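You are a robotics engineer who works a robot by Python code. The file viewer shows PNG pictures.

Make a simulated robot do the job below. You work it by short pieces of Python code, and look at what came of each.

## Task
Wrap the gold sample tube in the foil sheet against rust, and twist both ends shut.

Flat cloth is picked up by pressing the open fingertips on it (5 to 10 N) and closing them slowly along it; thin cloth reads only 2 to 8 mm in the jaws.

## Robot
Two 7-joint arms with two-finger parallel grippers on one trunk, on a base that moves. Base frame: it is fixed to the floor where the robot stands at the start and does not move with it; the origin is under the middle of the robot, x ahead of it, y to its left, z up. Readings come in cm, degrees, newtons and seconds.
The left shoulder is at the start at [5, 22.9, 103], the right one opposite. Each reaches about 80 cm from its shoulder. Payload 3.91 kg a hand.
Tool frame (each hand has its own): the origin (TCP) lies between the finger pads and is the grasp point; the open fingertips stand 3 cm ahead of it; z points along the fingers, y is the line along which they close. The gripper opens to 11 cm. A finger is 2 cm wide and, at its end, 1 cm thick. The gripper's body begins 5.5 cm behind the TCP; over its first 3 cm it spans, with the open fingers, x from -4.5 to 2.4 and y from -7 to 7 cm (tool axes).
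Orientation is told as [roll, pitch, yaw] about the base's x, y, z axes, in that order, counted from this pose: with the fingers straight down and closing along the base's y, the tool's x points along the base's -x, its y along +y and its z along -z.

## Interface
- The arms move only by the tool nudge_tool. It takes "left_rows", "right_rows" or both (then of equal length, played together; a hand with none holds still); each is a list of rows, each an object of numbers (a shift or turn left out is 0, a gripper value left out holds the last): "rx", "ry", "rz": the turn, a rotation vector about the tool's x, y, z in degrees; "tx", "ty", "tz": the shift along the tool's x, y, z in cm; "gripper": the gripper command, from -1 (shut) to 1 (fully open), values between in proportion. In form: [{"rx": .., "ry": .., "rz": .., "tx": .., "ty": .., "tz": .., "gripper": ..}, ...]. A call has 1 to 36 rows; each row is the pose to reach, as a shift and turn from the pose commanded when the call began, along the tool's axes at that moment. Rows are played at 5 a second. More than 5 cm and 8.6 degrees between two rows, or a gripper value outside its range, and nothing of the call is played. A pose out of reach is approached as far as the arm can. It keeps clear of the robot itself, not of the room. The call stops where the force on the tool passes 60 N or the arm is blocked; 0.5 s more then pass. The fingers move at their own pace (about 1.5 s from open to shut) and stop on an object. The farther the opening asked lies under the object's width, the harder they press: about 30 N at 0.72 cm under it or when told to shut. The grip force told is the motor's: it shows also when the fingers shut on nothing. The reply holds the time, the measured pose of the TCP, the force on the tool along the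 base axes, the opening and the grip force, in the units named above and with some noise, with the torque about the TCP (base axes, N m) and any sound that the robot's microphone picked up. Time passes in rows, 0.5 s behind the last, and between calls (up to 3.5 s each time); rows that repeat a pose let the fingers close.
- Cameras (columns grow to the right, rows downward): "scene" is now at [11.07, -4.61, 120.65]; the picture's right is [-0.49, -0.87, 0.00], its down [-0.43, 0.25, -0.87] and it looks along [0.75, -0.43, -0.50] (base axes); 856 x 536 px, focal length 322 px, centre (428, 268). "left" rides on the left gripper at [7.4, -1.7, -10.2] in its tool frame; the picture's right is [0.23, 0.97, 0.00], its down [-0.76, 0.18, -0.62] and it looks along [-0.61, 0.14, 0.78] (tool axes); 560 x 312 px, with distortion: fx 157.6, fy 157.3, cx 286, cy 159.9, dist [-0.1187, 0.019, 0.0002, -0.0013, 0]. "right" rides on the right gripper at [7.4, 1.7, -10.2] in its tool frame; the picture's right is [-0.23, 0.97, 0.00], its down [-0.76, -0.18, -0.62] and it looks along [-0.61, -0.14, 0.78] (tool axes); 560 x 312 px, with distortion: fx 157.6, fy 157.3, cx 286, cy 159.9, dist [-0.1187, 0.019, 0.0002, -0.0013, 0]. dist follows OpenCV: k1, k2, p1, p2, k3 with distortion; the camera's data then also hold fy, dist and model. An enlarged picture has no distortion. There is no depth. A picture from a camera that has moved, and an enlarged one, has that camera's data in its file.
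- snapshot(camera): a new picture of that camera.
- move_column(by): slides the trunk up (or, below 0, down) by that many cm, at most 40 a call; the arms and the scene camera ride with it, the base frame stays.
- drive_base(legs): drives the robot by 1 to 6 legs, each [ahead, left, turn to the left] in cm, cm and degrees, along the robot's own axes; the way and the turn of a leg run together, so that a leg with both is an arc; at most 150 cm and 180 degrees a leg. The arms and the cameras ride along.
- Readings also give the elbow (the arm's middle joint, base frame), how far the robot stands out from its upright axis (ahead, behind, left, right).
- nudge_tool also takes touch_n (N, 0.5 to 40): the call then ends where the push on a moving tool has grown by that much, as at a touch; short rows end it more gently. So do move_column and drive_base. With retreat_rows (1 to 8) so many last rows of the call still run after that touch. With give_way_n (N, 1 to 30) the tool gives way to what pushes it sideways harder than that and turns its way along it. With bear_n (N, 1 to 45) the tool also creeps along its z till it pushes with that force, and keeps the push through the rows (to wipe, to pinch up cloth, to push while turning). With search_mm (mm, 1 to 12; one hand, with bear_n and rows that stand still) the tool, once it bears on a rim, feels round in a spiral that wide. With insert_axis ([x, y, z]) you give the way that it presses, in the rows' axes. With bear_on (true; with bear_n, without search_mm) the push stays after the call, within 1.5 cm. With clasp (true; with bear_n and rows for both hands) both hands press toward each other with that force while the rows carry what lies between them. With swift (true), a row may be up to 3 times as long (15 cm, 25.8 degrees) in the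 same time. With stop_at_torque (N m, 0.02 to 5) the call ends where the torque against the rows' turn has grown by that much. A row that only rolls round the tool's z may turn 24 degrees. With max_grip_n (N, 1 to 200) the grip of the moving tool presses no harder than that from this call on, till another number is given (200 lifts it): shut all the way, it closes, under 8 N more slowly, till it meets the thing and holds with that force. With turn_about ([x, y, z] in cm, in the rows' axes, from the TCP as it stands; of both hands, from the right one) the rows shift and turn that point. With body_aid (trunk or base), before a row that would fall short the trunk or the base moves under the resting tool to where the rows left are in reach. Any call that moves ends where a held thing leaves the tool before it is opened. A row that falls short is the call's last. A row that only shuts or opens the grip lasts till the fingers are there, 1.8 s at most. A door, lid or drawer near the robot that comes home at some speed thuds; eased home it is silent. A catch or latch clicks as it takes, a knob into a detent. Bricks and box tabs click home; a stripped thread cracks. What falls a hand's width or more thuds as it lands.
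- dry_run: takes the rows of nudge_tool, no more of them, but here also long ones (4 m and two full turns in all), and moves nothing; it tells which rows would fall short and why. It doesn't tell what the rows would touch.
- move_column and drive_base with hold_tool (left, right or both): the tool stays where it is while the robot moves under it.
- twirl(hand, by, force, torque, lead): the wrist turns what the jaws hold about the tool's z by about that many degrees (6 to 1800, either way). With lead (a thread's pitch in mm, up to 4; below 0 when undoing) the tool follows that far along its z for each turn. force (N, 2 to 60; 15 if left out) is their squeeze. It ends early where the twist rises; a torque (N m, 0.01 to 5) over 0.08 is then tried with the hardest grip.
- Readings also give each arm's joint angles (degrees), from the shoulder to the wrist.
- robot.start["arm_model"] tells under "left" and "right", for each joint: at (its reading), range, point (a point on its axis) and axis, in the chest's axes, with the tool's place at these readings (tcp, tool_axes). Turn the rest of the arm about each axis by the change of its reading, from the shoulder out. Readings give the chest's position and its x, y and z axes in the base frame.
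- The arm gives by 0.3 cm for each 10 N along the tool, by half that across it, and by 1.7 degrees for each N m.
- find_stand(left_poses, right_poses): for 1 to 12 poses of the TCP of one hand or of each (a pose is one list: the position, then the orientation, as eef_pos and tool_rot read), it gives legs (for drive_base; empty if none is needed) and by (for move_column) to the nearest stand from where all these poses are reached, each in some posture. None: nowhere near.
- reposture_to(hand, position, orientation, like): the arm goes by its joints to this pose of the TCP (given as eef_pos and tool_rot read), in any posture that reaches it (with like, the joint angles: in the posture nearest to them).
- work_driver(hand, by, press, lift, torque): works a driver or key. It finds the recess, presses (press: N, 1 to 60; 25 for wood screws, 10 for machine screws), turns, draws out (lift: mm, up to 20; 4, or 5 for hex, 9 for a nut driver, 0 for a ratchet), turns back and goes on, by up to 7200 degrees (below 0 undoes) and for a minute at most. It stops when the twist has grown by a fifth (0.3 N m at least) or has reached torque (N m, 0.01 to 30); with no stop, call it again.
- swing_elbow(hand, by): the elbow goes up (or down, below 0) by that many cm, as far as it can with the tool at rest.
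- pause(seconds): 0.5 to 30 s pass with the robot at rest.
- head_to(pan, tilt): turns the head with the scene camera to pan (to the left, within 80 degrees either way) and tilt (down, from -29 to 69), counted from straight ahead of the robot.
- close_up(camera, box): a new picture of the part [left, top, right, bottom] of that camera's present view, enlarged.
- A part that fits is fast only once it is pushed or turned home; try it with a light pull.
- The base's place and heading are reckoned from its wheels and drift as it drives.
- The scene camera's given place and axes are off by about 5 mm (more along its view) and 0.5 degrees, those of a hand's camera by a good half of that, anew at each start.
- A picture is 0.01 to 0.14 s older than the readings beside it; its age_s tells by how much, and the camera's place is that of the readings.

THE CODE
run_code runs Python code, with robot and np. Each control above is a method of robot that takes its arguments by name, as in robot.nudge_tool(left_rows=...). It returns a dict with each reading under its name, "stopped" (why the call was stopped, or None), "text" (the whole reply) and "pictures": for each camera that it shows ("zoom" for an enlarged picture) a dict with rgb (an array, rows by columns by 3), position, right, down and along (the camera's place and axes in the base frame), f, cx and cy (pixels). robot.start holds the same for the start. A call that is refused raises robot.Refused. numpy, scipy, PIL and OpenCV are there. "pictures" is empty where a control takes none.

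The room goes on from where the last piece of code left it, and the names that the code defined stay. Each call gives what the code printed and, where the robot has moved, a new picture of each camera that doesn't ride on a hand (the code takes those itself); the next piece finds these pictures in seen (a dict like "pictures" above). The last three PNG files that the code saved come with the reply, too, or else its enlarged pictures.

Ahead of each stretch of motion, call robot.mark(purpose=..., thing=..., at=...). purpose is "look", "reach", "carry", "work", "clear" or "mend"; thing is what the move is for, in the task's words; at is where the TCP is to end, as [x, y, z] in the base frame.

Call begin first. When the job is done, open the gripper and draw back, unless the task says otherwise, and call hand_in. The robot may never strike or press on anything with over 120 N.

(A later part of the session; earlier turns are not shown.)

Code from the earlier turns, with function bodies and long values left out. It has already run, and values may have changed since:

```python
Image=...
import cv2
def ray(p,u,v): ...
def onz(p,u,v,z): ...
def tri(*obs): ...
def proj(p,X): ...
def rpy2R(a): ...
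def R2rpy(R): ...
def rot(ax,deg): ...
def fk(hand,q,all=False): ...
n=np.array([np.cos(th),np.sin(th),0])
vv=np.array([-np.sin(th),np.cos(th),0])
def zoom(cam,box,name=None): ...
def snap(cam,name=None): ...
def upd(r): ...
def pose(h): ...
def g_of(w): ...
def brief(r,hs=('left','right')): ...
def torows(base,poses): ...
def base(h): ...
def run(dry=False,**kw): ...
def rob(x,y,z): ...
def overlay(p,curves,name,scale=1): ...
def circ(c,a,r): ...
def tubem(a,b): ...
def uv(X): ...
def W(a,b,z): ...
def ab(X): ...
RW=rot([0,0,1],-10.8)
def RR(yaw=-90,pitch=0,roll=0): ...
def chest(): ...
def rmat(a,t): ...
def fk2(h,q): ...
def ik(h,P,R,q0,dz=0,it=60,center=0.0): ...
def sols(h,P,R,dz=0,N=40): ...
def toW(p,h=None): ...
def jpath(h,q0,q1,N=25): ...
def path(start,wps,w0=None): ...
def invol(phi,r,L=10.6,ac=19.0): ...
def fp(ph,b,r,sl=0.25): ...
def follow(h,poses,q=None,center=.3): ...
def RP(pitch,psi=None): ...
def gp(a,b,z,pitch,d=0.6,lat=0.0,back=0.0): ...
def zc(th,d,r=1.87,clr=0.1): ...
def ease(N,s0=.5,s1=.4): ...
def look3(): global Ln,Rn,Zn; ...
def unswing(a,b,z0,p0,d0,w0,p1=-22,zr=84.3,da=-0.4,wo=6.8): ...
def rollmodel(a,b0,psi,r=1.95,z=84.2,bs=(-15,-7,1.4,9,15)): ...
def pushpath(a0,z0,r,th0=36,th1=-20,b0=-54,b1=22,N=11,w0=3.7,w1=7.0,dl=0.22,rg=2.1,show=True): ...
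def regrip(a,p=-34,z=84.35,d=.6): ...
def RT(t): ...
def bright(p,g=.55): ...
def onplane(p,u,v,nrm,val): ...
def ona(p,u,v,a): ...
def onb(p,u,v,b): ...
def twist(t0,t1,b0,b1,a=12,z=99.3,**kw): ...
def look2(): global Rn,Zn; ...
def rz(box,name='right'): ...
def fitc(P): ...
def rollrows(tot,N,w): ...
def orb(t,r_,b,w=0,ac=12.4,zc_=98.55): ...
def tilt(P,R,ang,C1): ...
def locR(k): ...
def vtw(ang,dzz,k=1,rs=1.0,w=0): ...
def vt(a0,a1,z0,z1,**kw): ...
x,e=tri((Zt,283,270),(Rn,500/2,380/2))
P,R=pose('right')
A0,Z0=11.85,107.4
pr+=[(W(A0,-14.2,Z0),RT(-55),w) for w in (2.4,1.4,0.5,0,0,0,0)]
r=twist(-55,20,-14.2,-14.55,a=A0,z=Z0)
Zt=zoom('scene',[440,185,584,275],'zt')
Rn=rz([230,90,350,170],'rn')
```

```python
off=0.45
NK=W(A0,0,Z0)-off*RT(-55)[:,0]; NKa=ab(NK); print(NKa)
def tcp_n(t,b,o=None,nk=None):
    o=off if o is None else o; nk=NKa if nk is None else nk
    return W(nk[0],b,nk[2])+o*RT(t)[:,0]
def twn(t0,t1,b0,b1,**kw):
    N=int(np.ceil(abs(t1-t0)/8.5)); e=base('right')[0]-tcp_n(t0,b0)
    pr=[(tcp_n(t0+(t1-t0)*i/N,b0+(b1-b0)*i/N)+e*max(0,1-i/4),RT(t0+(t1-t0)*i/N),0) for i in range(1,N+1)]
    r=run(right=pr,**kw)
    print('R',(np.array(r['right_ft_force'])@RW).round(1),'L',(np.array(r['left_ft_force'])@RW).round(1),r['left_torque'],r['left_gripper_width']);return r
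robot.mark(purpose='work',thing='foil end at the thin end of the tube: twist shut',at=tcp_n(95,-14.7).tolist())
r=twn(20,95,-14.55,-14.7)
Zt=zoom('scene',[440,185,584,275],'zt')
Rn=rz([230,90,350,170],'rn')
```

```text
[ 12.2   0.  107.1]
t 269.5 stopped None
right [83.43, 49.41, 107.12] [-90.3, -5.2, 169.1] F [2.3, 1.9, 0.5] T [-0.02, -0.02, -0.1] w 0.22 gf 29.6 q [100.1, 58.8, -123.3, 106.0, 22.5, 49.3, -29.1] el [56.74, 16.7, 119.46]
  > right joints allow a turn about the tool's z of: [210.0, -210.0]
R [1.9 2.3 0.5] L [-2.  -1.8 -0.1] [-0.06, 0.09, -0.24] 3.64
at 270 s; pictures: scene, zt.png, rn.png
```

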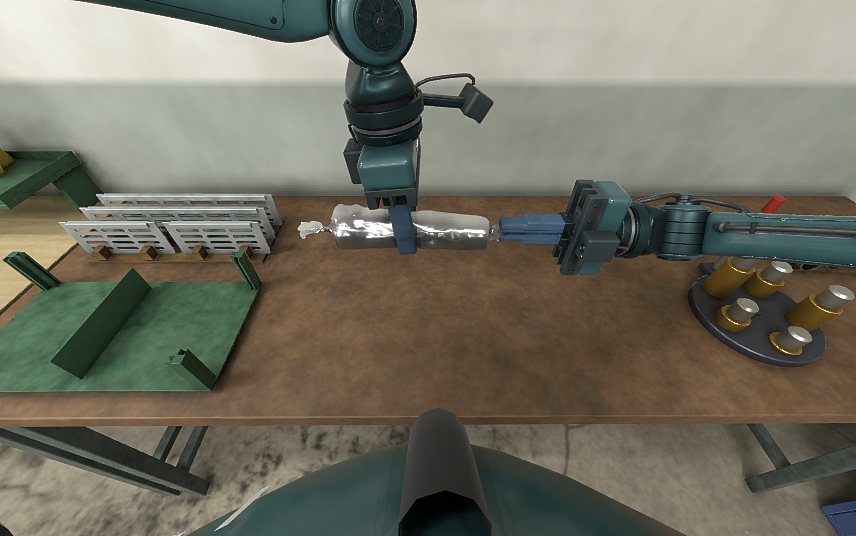

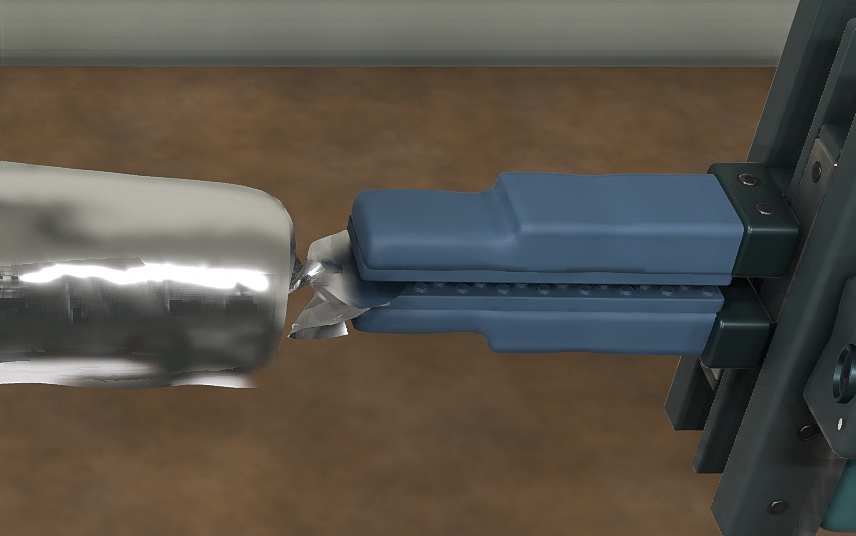

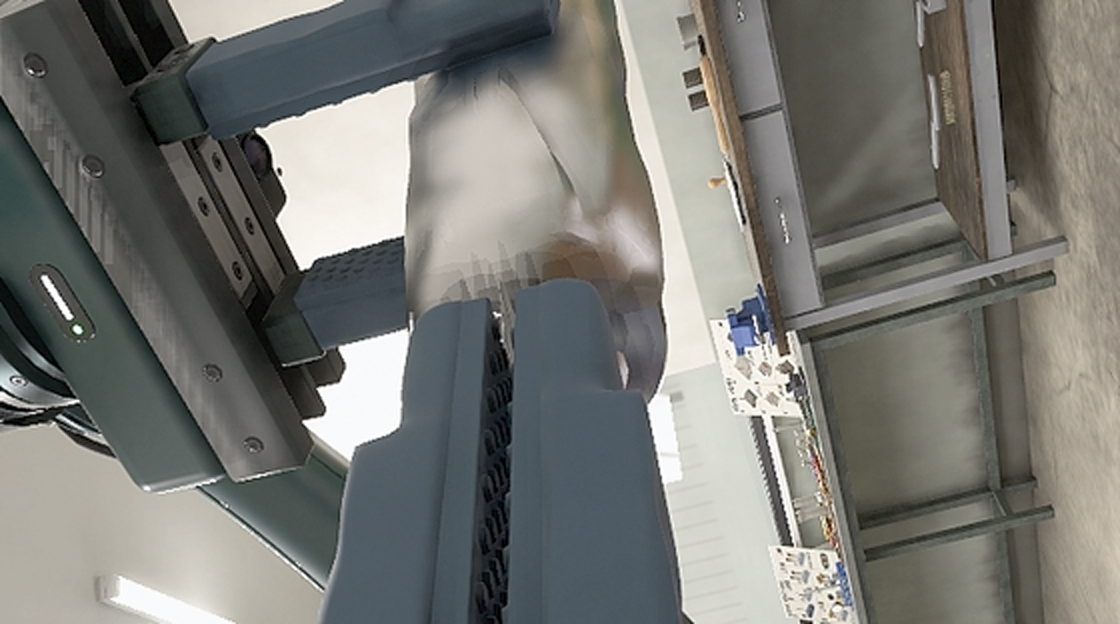

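```python
P0=base('right')[0]
Pend=W(12,-27,107.5)
robot.mark(purpose='clear',thing='foil end at the thin end of the tube',at=Pend.tolist())
pr=[(P0,RT(95),w) for w in (0.6,1.0,1.1)]
pr+=path((P0,RT(95)),[(4,P0-2.4*vv,RT(95),1.2),(9,Pend,RT(25),3.0)],1.1)
r=run(right=pr)
print('left',r['left_eef_pos'],r['left_ft_force'],r['left_torque'],r['left_gripper_width'])
Zt=zoom('scene',[440,185,584,275],'zt')
Zh=zoom('scene',[270,185,414,275],'zh')
print(proj(snap('right'),W(12,-10,107.3)))
```

```text
t 274.2 stopped None
right [80.58, 37.22, 107.66] [-89.7, 65.0, 169.4] F [-0.4, 0.1, 0.8] T [0.01, -0.02, 0.0] w 3.0 gf 0.1 q [92.1, 74.1, -111.3, 97.0, 6.1, 68.1, -85.8] el [48.66, 14.5, 117.14]
  > right joints allow a turn about the tool's z of: [270.0, -90.0]
left [85.28, 63.84, 109.1] [0.2, 0.3, -0.1] [0.01, 0.0, 0.0] 3.64
[286.6  95.7]
at 274 s; pictures: scene, zt.png, zh.png
```

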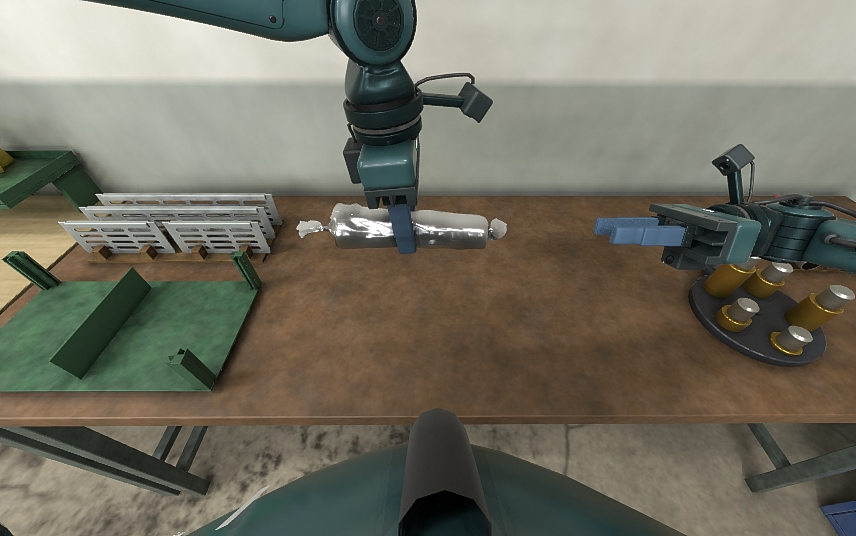

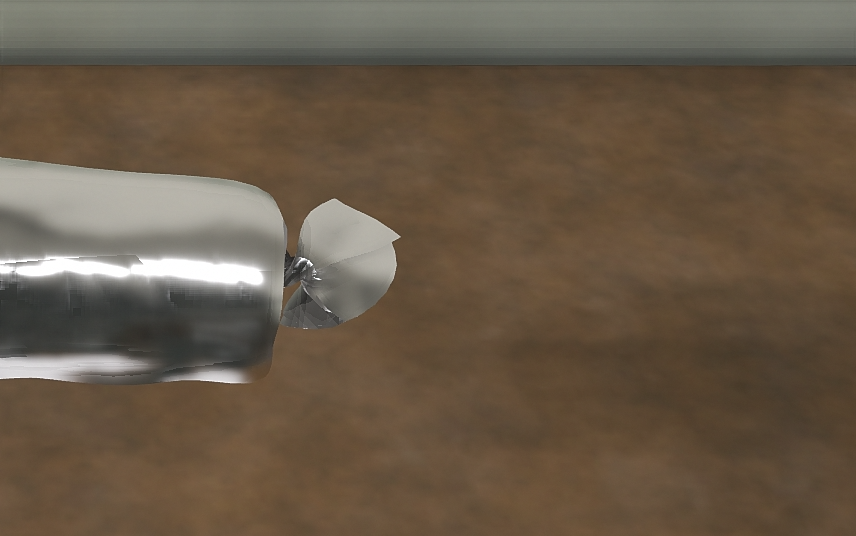

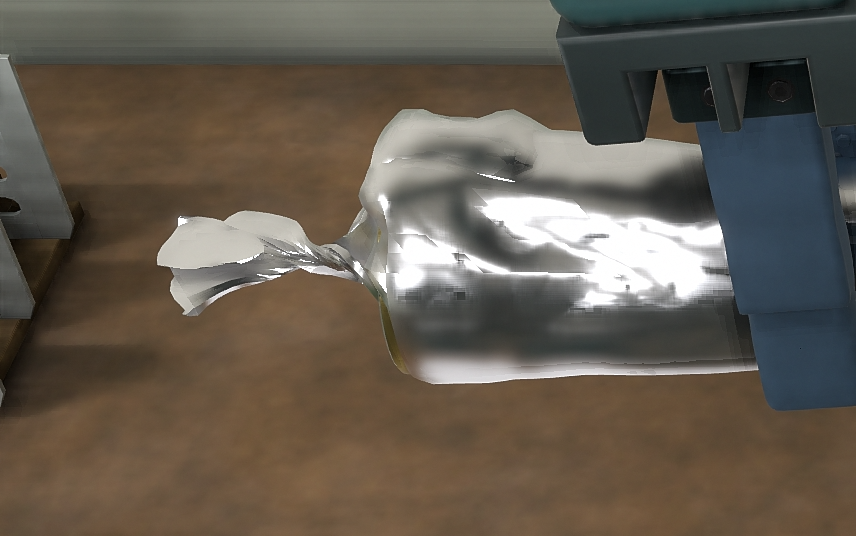

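```python
Rn=rz([241,50,331,110],'rn')
Za=zoom('scene',[285,150,525,300],'za')
Ln=zoom('left',[200,0,420,200],'ln')
```

```text
at 274 s; pictures: rn.png, za.png, ln.png
```

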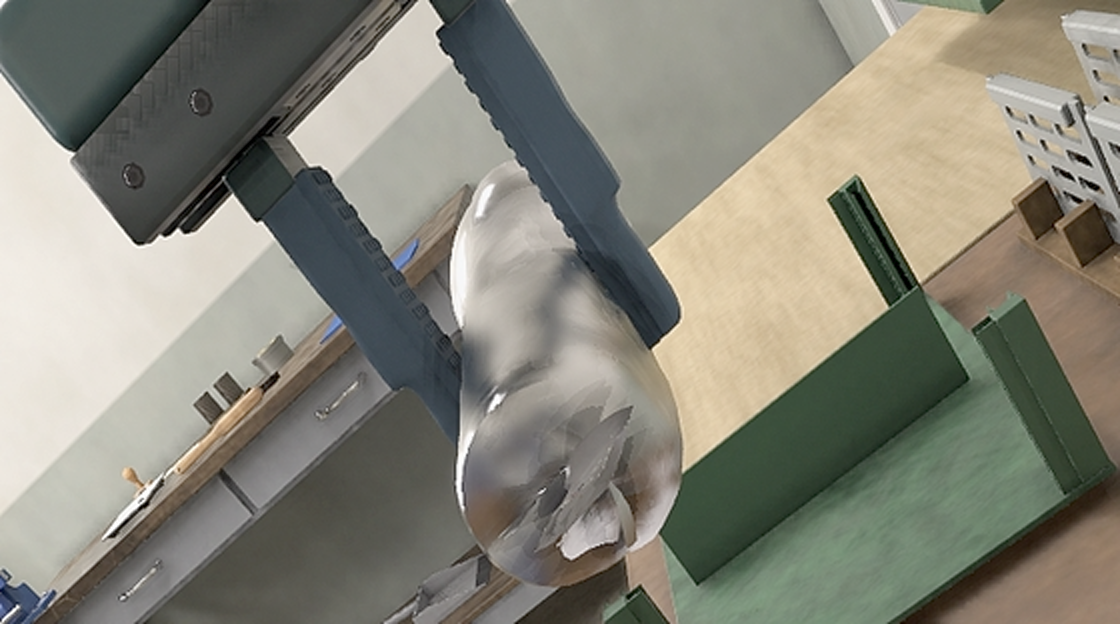

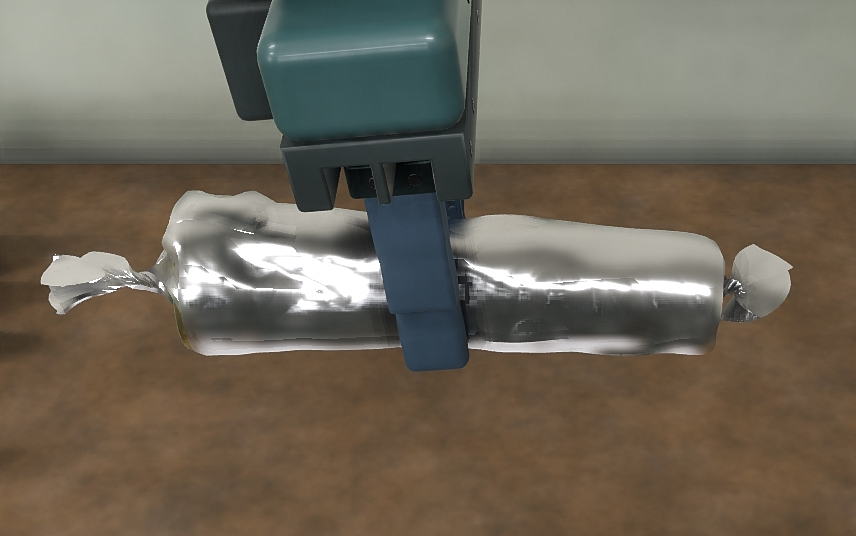

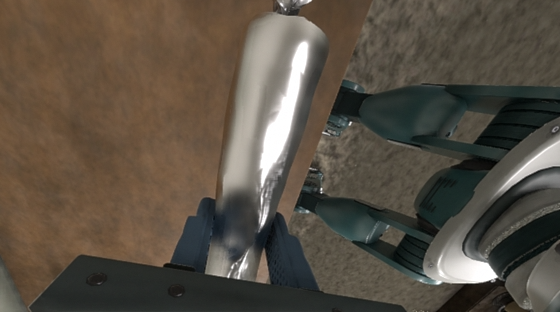

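```python
x,e=tri((Za,722,293),(Rn,570/2,487/2));print('tail cap',ab(x),e)
for u,v in [(230,203),(230,355),(690,236),(690,353)]: print(ona(Za,u,v,12))
PL,RL=base('left');print(ab(PL),R2rpy(RL))
RLd=rot(n,1.5)@RL
pl=path((PL,RL),[(10,W(18,0,87.6),RLd,None)])
run(dry=True,left=pl+[(W(18,0,85.8),RLd,None)])
```

```text
tail cap [ 12.1 -10.5 107.3] [0.02, 0.02]
[ 12.    6.  111.1]
[ 12.    7.1 104.4]
[ 12.   -9.1 109.8]
[ 12.   -9.7 104.6]
[ 12.   0. 109.] [-0.   6.  79.2]
every row is in reach
at 274 s; pictures: scene
```

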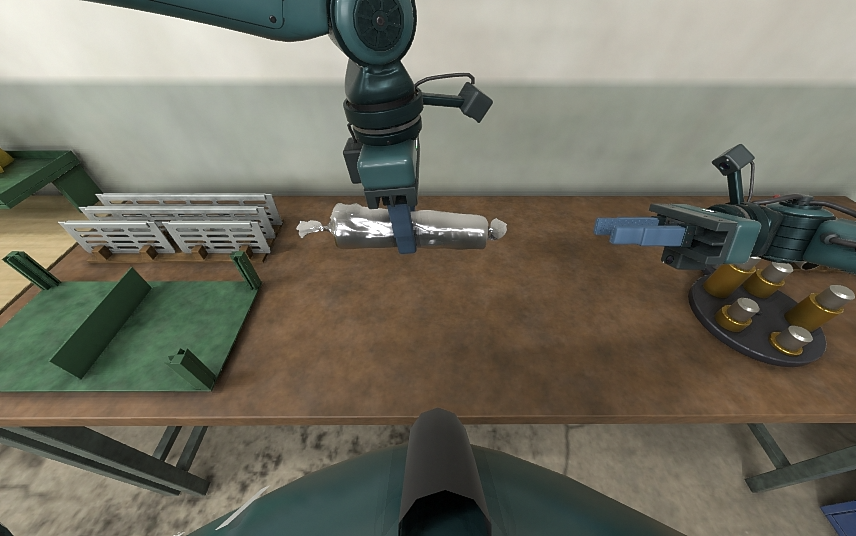

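```python
robot.mark(purpose='carry',thing='wrapped sample tube',at=W(18,0,86.1).tolist())
pl=path((PL,RL),[(9,W(17.6,0,90),rot(n,1.3)@RL,None),(3,W(18,0,87.4),RLd,None)])
r=run(left=pl)
pl=[(W(18,0,z),RLd,None) for z in np.arange(87.15,85.6,-0.25)]
r=run(left=pl,touch_n=3.0)
print(ab(pose('left')[0]))
Za=zoom('scene',[320,235,500,348],'za')
Ln=zoom('left',[200,0,420,200],'ln')
```

```text
t 276.8 stopped None
left [91.48, 62.7, 87.65] [0.1, 4.8, 79.3] F [0.5, -0.2, -0.6] T [0.02, 0.01, 0.04] w 3.64 gf 27.7 q [100.9, 9.9, -127.9, 83.2, 110.4, -52.4, 152.7] el [83.52, 88.09, 122.68]
  > left joints allow a turn about the tool's z of: [320.0, -20.0]
t 278.6 stopped None
left [91.41, 62.79, 85.91] [0.1, 4.8, 79.3] F [-1.2, -0.3, 0.7] T [-0.07, 0.01, 0.02] w 3.64 gf 28.0 q [98.9, 9.4, -128.4, 82.1, 109.2, -51.1, 152.8] el [83.4, 87.91, 121.55]
  > left joints allow a turn about the tool's z of: [320.0, -30.0]
[18.   0.  85.9]
at 279 s; pictures: scene, za.png, ln.png
```

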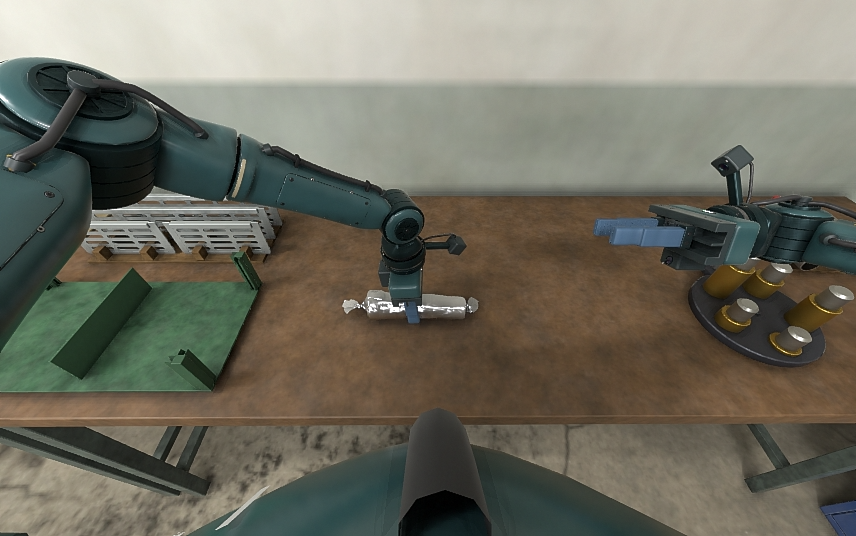

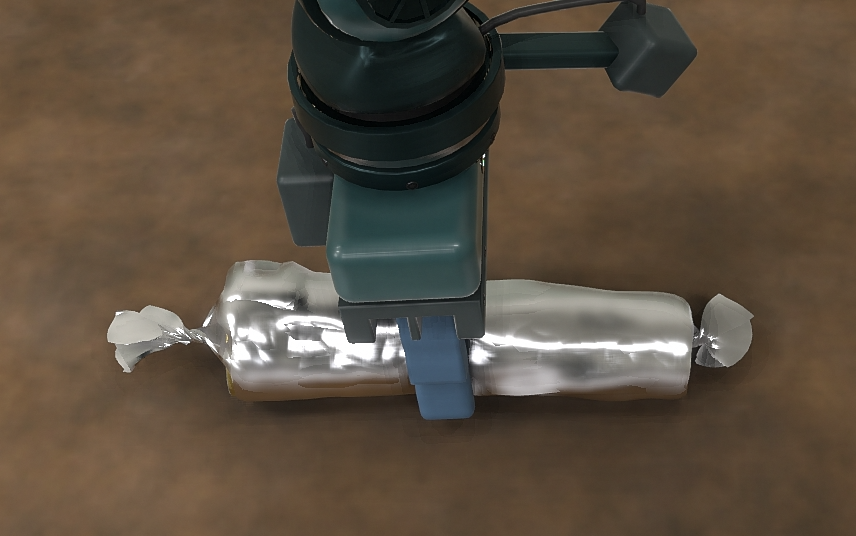

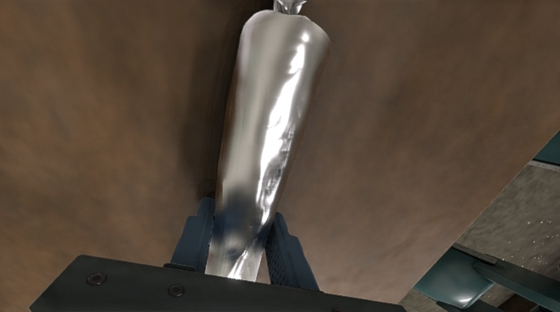

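```python
pl=[(W(18,0,z),RLd,None) for z in (85.55,85.45,85.35,85.35,85.35)]
r=run(left=pl,touch_n=2.0)
print(ab(pose('left')[0]))
```

```text
t 279.8 stopped stopped in row 4 (left hand): the force on the tool changed by as much as was asked; the commanded pose now lies on the row's line, as far along as the tool got
left [91.38, 62.77, 85.86] [0.1, 4.8, 79.3] F [0.6, -0.7, 0.5] T [-0.03, -0.01, -0.02] w 3.64 gf 28.1 q [98.8, 9.4, -128.3, 82.1, 109.0, -51.1, 152.9] el [83.4, 87.91, 121.55]
  > left joints allow a turn about the tool's z of: [320.0, -20.0]
  > stopped in row 4 (left hand): the force on the tool changed by as much as was asked; the commanded pose now lies on the row's line, as far along as the tool got
[18.  -0.  85.9]
at 280 s; pictures: scene
```

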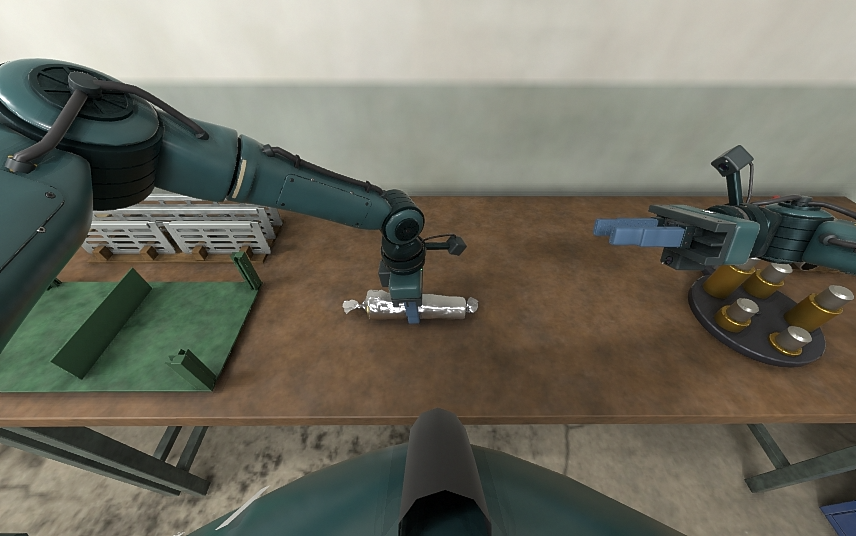

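```python
P0,R0=base('left')
robot.mark(purpose='clear',thing='wrapped sample tube',at=W(12,8,106).tolist())
r=run(left=[(P0,R0,w) for w in (3.9,4.4,5.0,5.8,6.6)])
Za=zoom('scene',[320,235,500,348],'za')
Ln=zoom('left',[200,0,420,200],'ln')
```

```text
t 282.5 stopped None
left [91.34, 62.78, 85.72] [0.1, 4.8, 79.3] F [-0.6, 0.3, -0.3] T [0.0, 0.02, 0.05] w 6.58 gf 0.1 q [98.6, 9.4, -128.4, 82.0, 109.0, -51.0, 152.9] el [83.66, 88.05, 121.57]
  > left joints allow a turn about the tool's z of: [320.0, -20.0]
at 283 s; pictures: scene, za.png, ln.png
```

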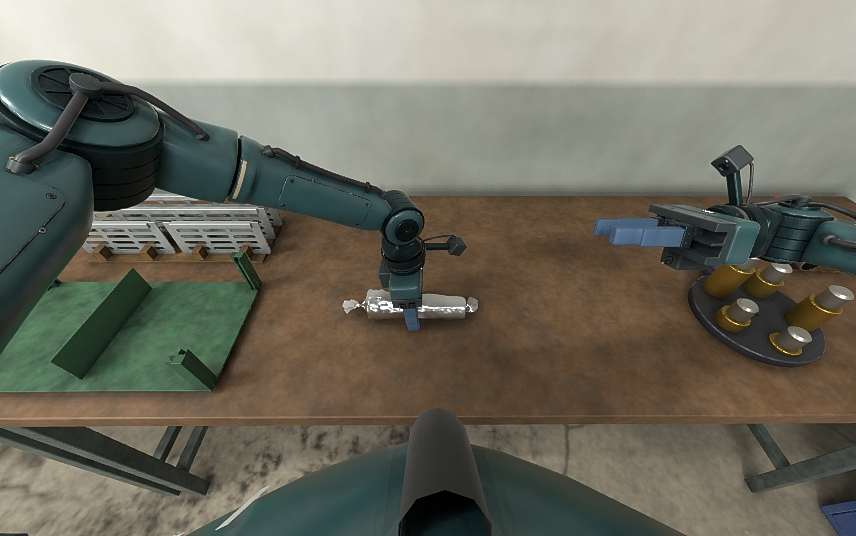

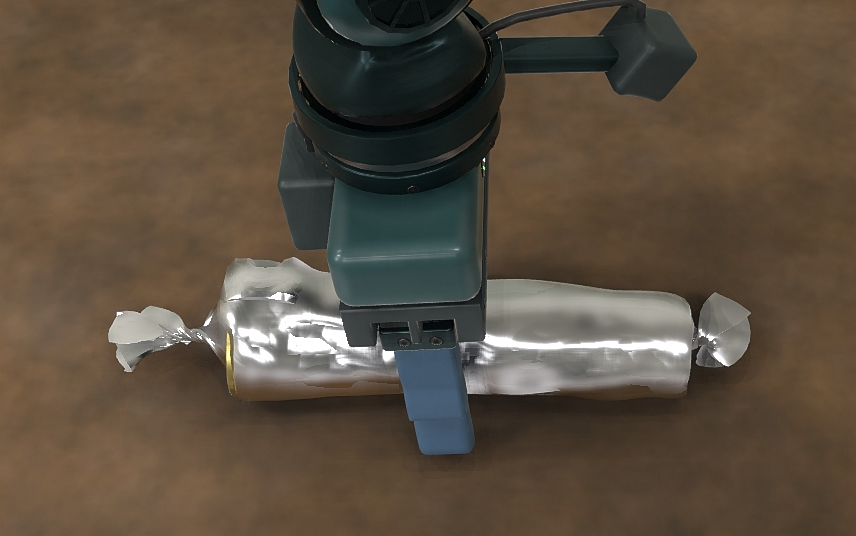

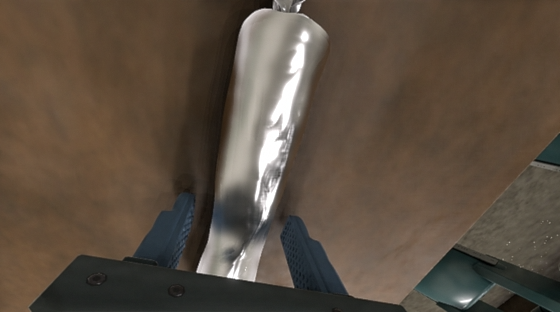

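```python
Zh=zoom('scene',[335,280,405,324],'zh')
Zh2=zoom('scene',[300,255,444,345],'zh2')
```

```text
at 283 s; pictures: zh.png, zh2.png
```

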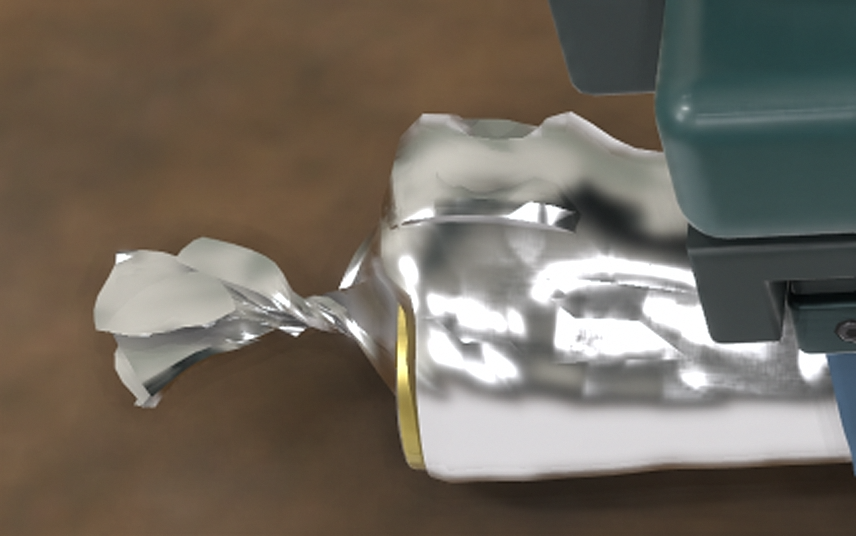

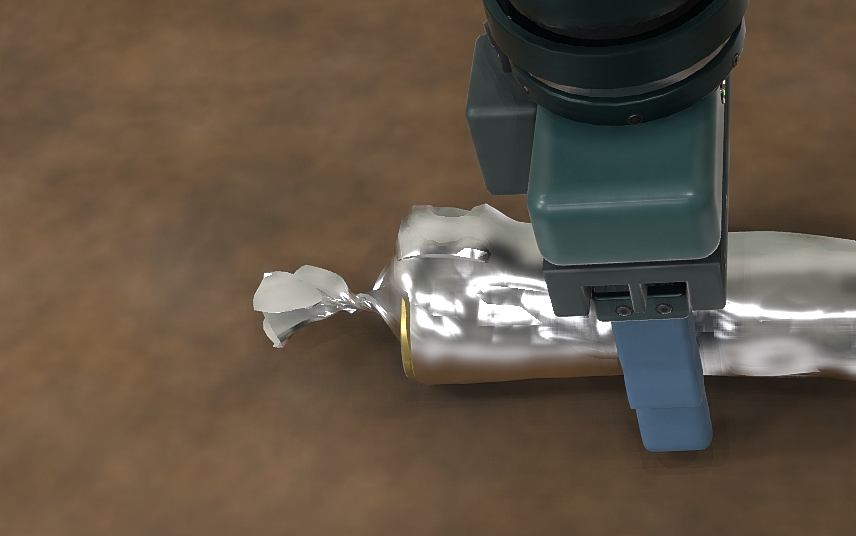

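```python
P0,R0=base('left')
Re=rot([0,0,1],-75)@rot(n,4.5)@R0
pl=path((P0,R0),[(4,P0+np.array([0,0,7.0]),R0,7.5),(11,W(12,20,100),Re,11)],6.6)
PR,RRr=base('right')
pr=path((PR,RRr),[(15,W(8,-29,108),RT(0),11)],3.0)
d=run(dry=True,left=pl,right=pr)
if 'every row is in reach' in d['text']:
    robot.mark(purpose='clear',thing='wrapped sample tube',at=W(12,20,100).tolist())
    r=run(left=pl,right=pr)
    Za=zoom('scene',[320,250,500,363],'za')
    Lx=snap('left','lx');u,v=proj(Lx,W(18,7,84.4));print(u,v)
    Ln=zoom('left',[int(max(0,u-50)),int(max(0,v-30)),int(min(560,u+50)),int(min(312,v+30))])
    Image.fromarray(cv2.resize(bright(Ln,.8)['rgb'],None,fx=2,fy=2,interpolation=cv2.INTER_CUBIC)).save('ln.png')
```

```text
every row is in reach
t 286.0 stopped None
left [89.12, 83.4, 100.0] [0.0, 0.2, 4.2] F [0.1, -0.2, -0.2] T [0.02, -0.02, 0.01] w 10.96 gf 0.0 q [120.0, 49.6, -125.3, 112.8, 103.9, -72.6, 70.1] el [75.53, 108.92, 127.19]
right [76.15, 36.07, 107.99] [-18.5, 89.9, -119.1] F [0.6, 0.7, -0.3] T [-0.02, 0.0, 0.01] w 11.0 gf 0.0 q [89.4, 82.9, -107.5, 103.3, 2.3, 69.8, -108.8] el [44.56, 14.12, 117.22]
  > left joints allow a turn about the tool's z of: [240.0, -100.0]
  > right joints allow a turn about the tool's z of: [280.0, -60.0]
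199.74256017625368 95.38702619282863
at 286 s; pictures: scene, za.png, lx.png, ln.png
```

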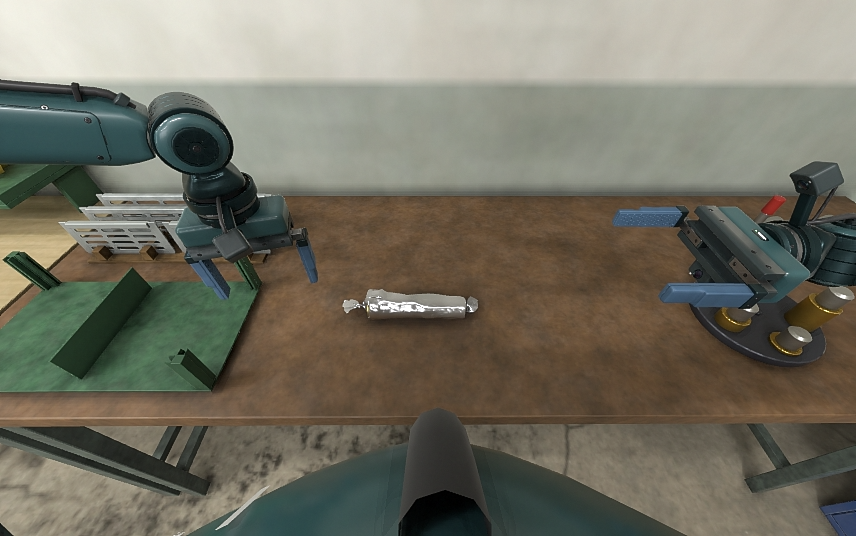

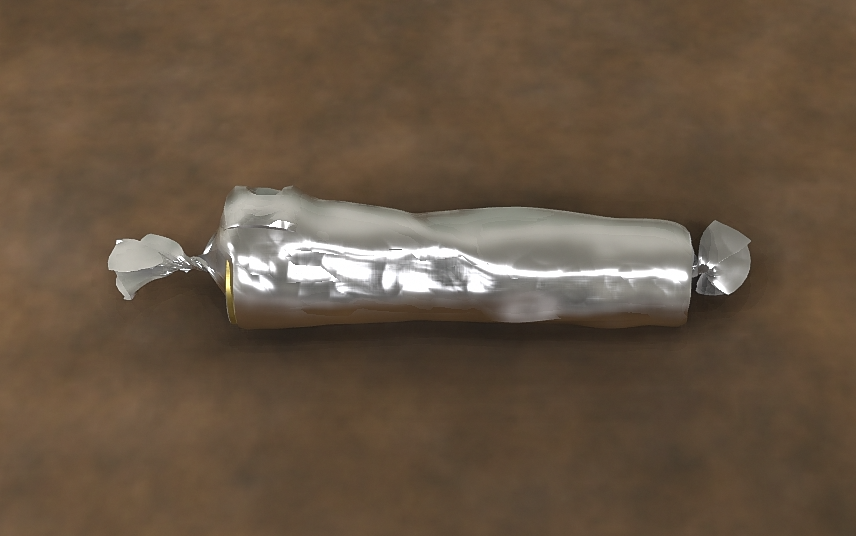

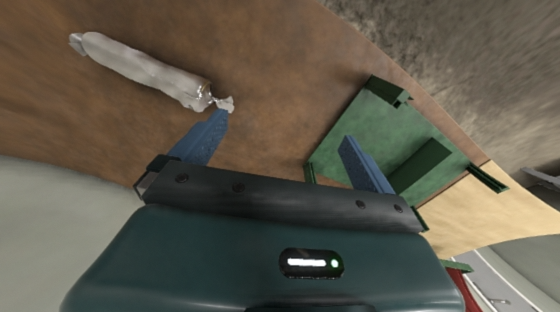

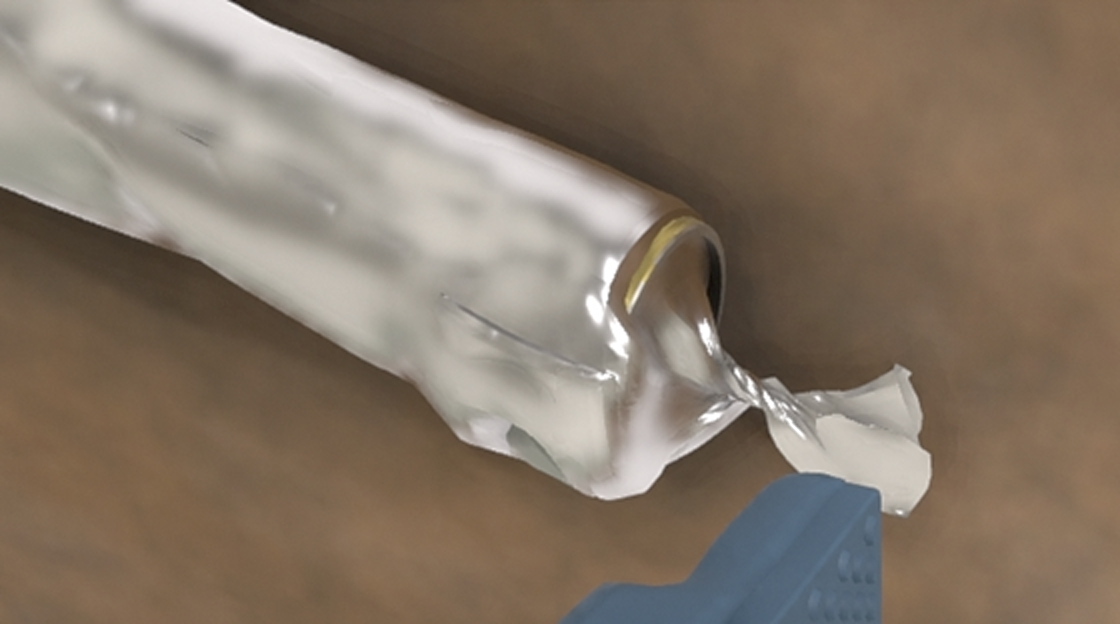

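```python
Ln=zoom('left',[185,70,240,112])
Image.fromarray(cv2.resize(bright(Ln,.7)['rgb'],None,fx=2.5,fy=2.5,interpolation=cv2.INTER_CUBIC)).save('ln.png')
print(Ln['rgb'].shape,Ln['f'],ab(Ln['position']))
Zh=zoom('scene',[335,280,405,324],'zh')
Rx=snap('right');u,v=proj(Rx,W(18,-10,84.4));print(u,v)
Rn=rz([int(u-45),int(v-45),int(u+45),int(v+25)],'rn')
```

```text
(312, 560, 3) 987.2 [  5.2  16.3 110.3]
343.8721782020522 174.51973707994563
at 286 s; pictures: ln.png, zh.png, rn.png
```

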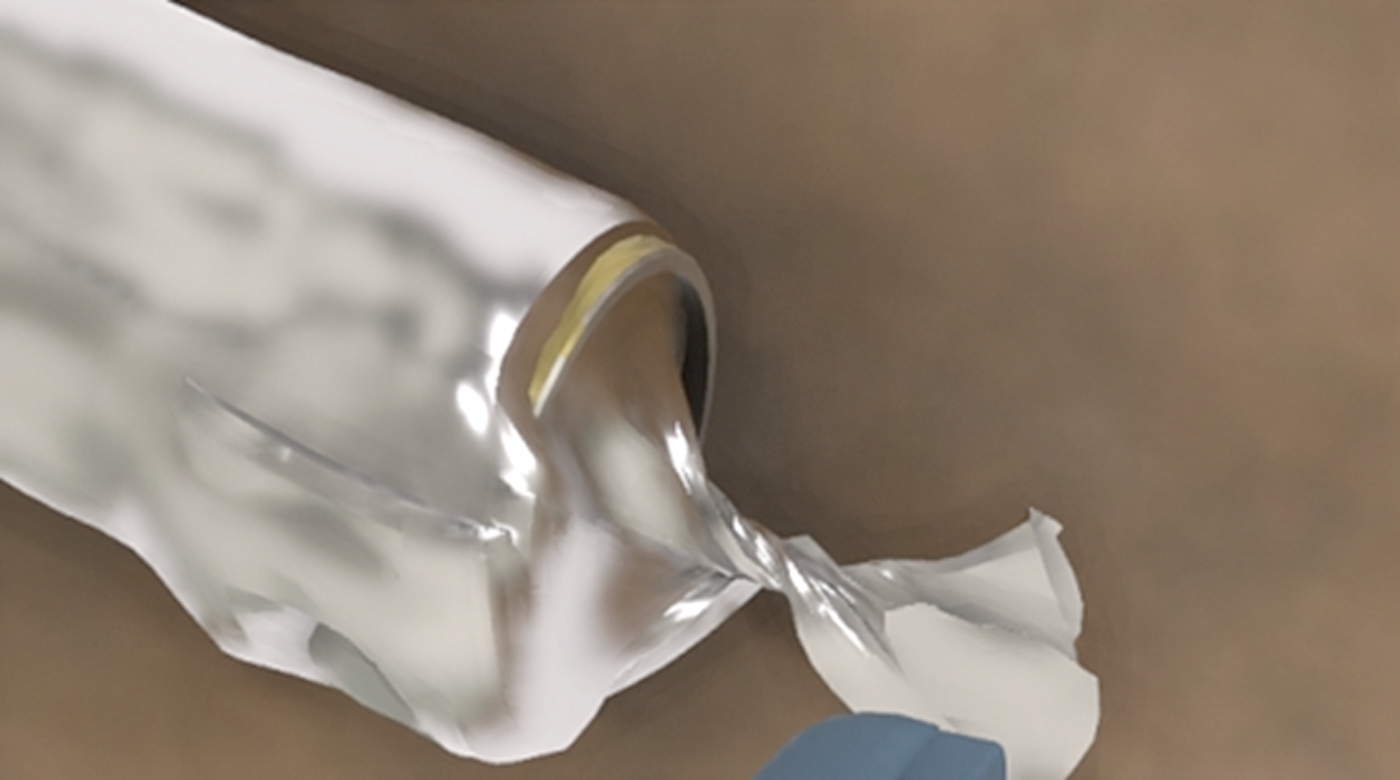

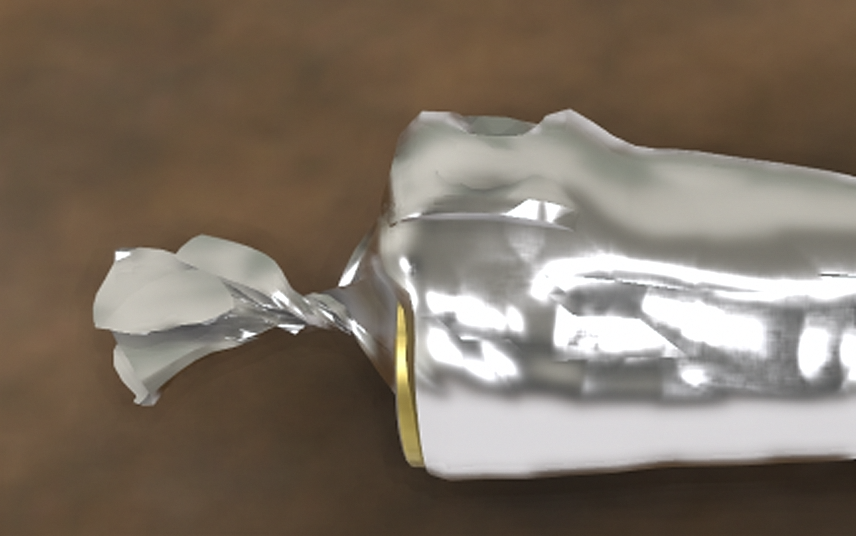

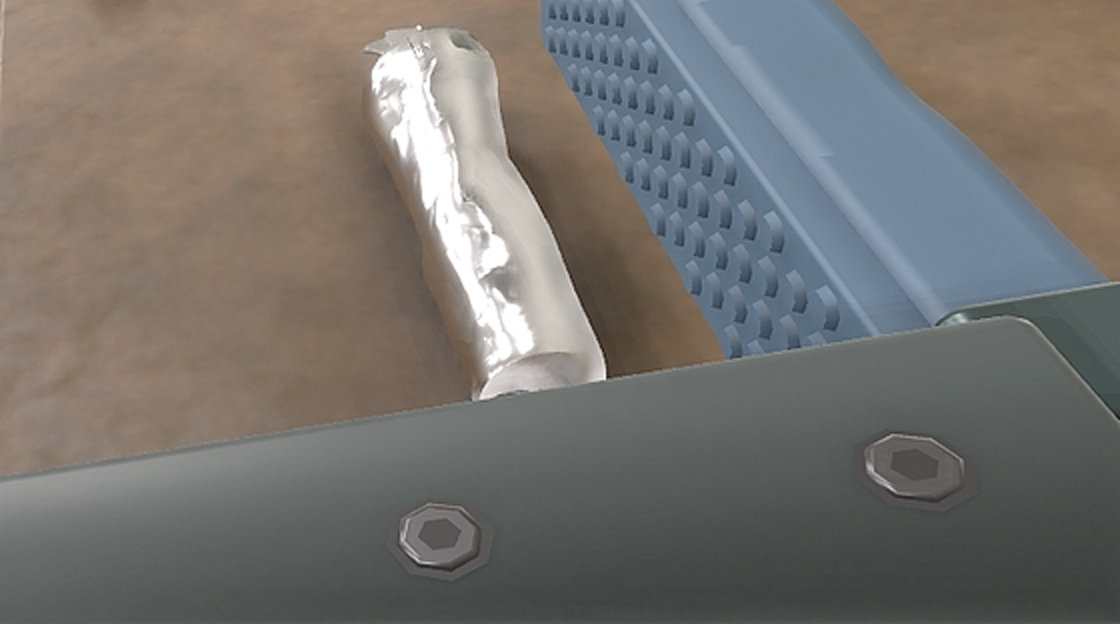

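```python
Zt=zoom('scene',[430,283,500,327],'zt')
u,v=proj(Lx,W(18,-10.5,84.1));print(u,v)
Lt=zoom('left',[55,20,115,62]);Image.fromarray(cv2.resize(bright(Lt,.8)['rgb'],None,fx=2,fy=2,interpolation=cv2.INTER_CUBIC)).save('lt.png')
x,e=tri((Zh,398,305),(Ln,537/2.5,412/2.5));print('rim end of arc',ab(x),e)
x,e=tri((Zh,318,308),(Ln,770/2.5,560/2.5));print('neck',ab(x),e)
for u,v in [(398,305),(398,390),(408,465)]: print(onz(Zh,u,v,85.5) if False else ona(Zh,u,v,16.3))
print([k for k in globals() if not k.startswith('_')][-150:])
```

```text
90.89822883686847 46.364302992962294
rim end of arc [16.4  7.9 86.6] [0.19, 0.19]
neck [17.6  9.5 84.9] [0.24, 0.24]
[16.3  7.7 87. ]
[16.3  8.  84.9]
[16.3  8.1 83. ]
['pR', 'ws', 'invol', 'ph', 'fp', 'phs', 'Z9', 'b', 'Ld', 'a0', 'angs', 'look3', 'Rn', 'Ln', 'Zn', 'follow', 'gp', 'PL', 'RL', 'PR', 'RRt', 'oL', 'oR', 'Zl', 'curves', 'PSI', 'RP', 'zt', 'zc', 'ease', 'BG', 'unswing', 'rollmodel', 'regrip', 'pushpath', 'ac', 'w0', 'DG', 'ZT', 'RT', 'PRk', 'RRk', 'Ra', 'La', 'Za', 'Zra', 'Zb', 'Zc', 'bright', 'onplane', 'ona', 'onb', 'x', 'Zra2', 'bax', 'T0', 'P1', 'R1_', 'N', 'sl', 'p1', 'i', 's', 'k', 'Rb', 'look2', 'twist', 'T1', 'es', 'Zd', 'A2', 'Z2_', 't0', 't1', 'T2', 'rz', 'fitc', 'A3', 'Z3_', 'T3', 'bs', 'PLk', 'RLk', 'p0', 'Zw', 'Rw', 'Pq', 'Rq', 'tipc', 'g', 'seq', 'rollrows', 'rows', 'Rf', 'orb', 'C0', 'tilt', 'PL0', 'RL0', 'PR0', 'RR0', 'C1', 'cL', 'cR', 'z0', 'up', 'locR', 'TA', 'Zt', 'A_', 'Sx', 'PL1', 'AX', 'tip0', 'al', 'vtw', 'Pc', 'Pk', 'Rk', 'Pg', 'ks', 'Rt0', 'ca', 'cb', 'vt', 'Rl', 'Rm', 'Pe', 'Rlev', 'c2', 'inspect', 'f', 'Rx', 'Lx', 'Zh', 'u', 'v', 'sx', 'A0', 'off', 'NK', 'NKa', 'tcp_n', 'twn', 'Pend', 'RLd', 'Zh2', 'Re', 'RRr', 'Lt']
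at 286 s; pictures: zt.png, lt.png
```

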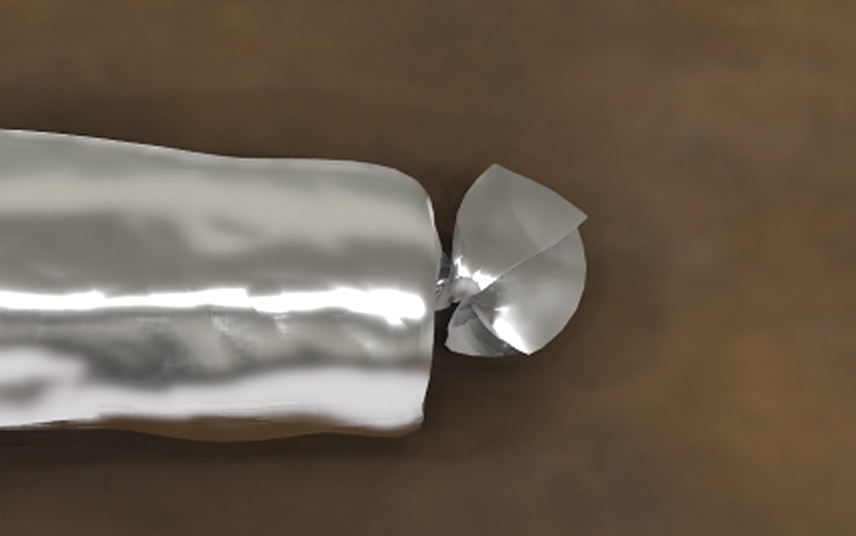

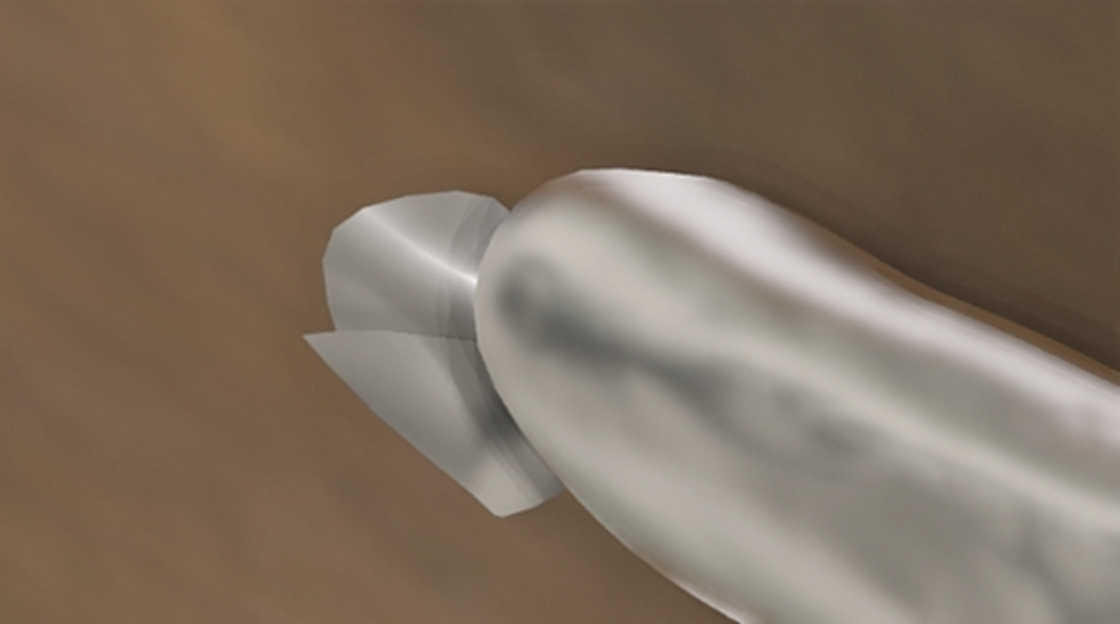

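```python
print('thin shoulder near side',ona(Zt,437,265,16.9),ona(Zt,431,375,16.1),ona(Zt,422,428,16.3))
print('rim near side',ona(Zh,398,305,16.6),ona(Zh,399,400,15.8))
print('head foil edge',ona(Zh,412,305,16.6),ona(Zh,418,400,15.6))
import os
print(sorted(os.listdir('.'))[:200])
for k in ('Z0','Z1','Z2','Z3','Z4','Z5','S0','S1','S2','L0','L1','R0','R1'):
    v=globals().get(k)
    print(k,type(v), (ab(v['position']),v['f']) if isinstance(v,dict) and 'rgb' in v else '')
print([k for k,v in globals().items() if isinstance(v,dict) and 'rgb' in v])
```

```text
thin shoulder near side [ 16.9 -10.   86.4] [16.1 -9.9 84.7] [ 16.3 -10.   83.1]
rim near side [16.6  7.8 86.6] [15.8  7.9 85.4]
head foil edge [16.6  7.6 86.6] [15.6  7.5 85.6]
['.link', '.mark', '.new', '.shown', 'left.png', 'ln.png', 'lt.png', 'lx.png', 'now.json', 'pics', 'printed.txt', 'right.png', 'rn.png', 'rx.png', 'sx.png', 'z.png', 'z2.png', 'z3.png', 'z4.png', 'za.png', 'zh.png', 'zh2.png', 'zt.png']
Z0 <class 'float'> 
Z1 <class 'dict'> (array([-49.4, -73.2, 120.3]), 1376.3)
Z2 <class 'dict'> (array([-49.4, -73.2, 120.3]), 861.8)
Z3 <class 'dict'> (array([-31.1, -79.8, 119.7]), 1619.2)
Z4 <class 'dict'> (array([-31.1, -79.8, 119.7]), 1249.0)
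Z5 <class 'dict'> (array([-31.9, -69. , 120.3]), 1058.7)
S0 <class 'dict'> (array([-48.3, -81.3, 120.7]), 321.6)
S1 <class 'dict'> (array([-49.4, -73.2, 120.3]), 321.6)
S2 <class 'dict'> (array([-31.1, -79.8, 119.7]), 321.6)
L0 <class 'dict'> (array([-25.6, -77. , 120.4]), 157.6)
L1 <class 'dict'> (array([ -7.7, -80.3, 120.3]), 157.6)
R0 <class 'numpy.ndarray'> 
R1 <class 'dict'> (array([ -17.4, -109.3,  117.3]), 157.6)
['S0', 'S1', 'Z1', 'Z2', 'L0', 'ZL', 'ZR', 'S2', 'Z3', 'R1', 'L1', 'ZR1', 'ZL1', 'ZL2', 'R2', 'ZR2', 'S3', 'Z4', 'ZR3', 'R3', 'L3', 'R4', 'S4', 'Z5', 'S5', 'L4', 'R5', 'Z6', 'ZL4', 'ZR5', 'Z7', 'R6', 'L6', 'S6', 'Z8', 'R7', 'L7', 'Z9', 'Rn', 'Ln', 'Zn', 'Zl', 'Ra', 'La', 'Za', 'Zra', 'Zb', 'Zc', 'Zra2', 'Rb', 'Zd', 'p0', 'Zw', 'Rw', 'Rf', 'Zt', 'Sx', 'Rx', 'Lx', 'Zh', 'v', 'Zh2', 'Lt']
at 286 s; pictures: none, as the robot has not moved
```

```python
def tile(keys,name):
    ims=[cv2.resize(globals()[k]['rgb'],(640,400)) for k in keys]
    for im,k in zip(ims,keys): cv2.putText(im,k,(10,30),cv2.FONT_HERSHEY_SIMPLEX,1,(255,0,0),2)
    rows=[np.hstack(ims[i:i+2]) for i in range(0,len(ims),2)]
    Image.fromarray(np.vstack(rows)).save(name)
tile(['Z3','ZR2','Z4','ZR3','Z5','Z6'],'z2.png')
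tile(['ZL4','ZR5','Z7','Z8','Z9','R7'],'z3.png')
```

```text
at 286 s; pictures: z2.png, z3.png
```

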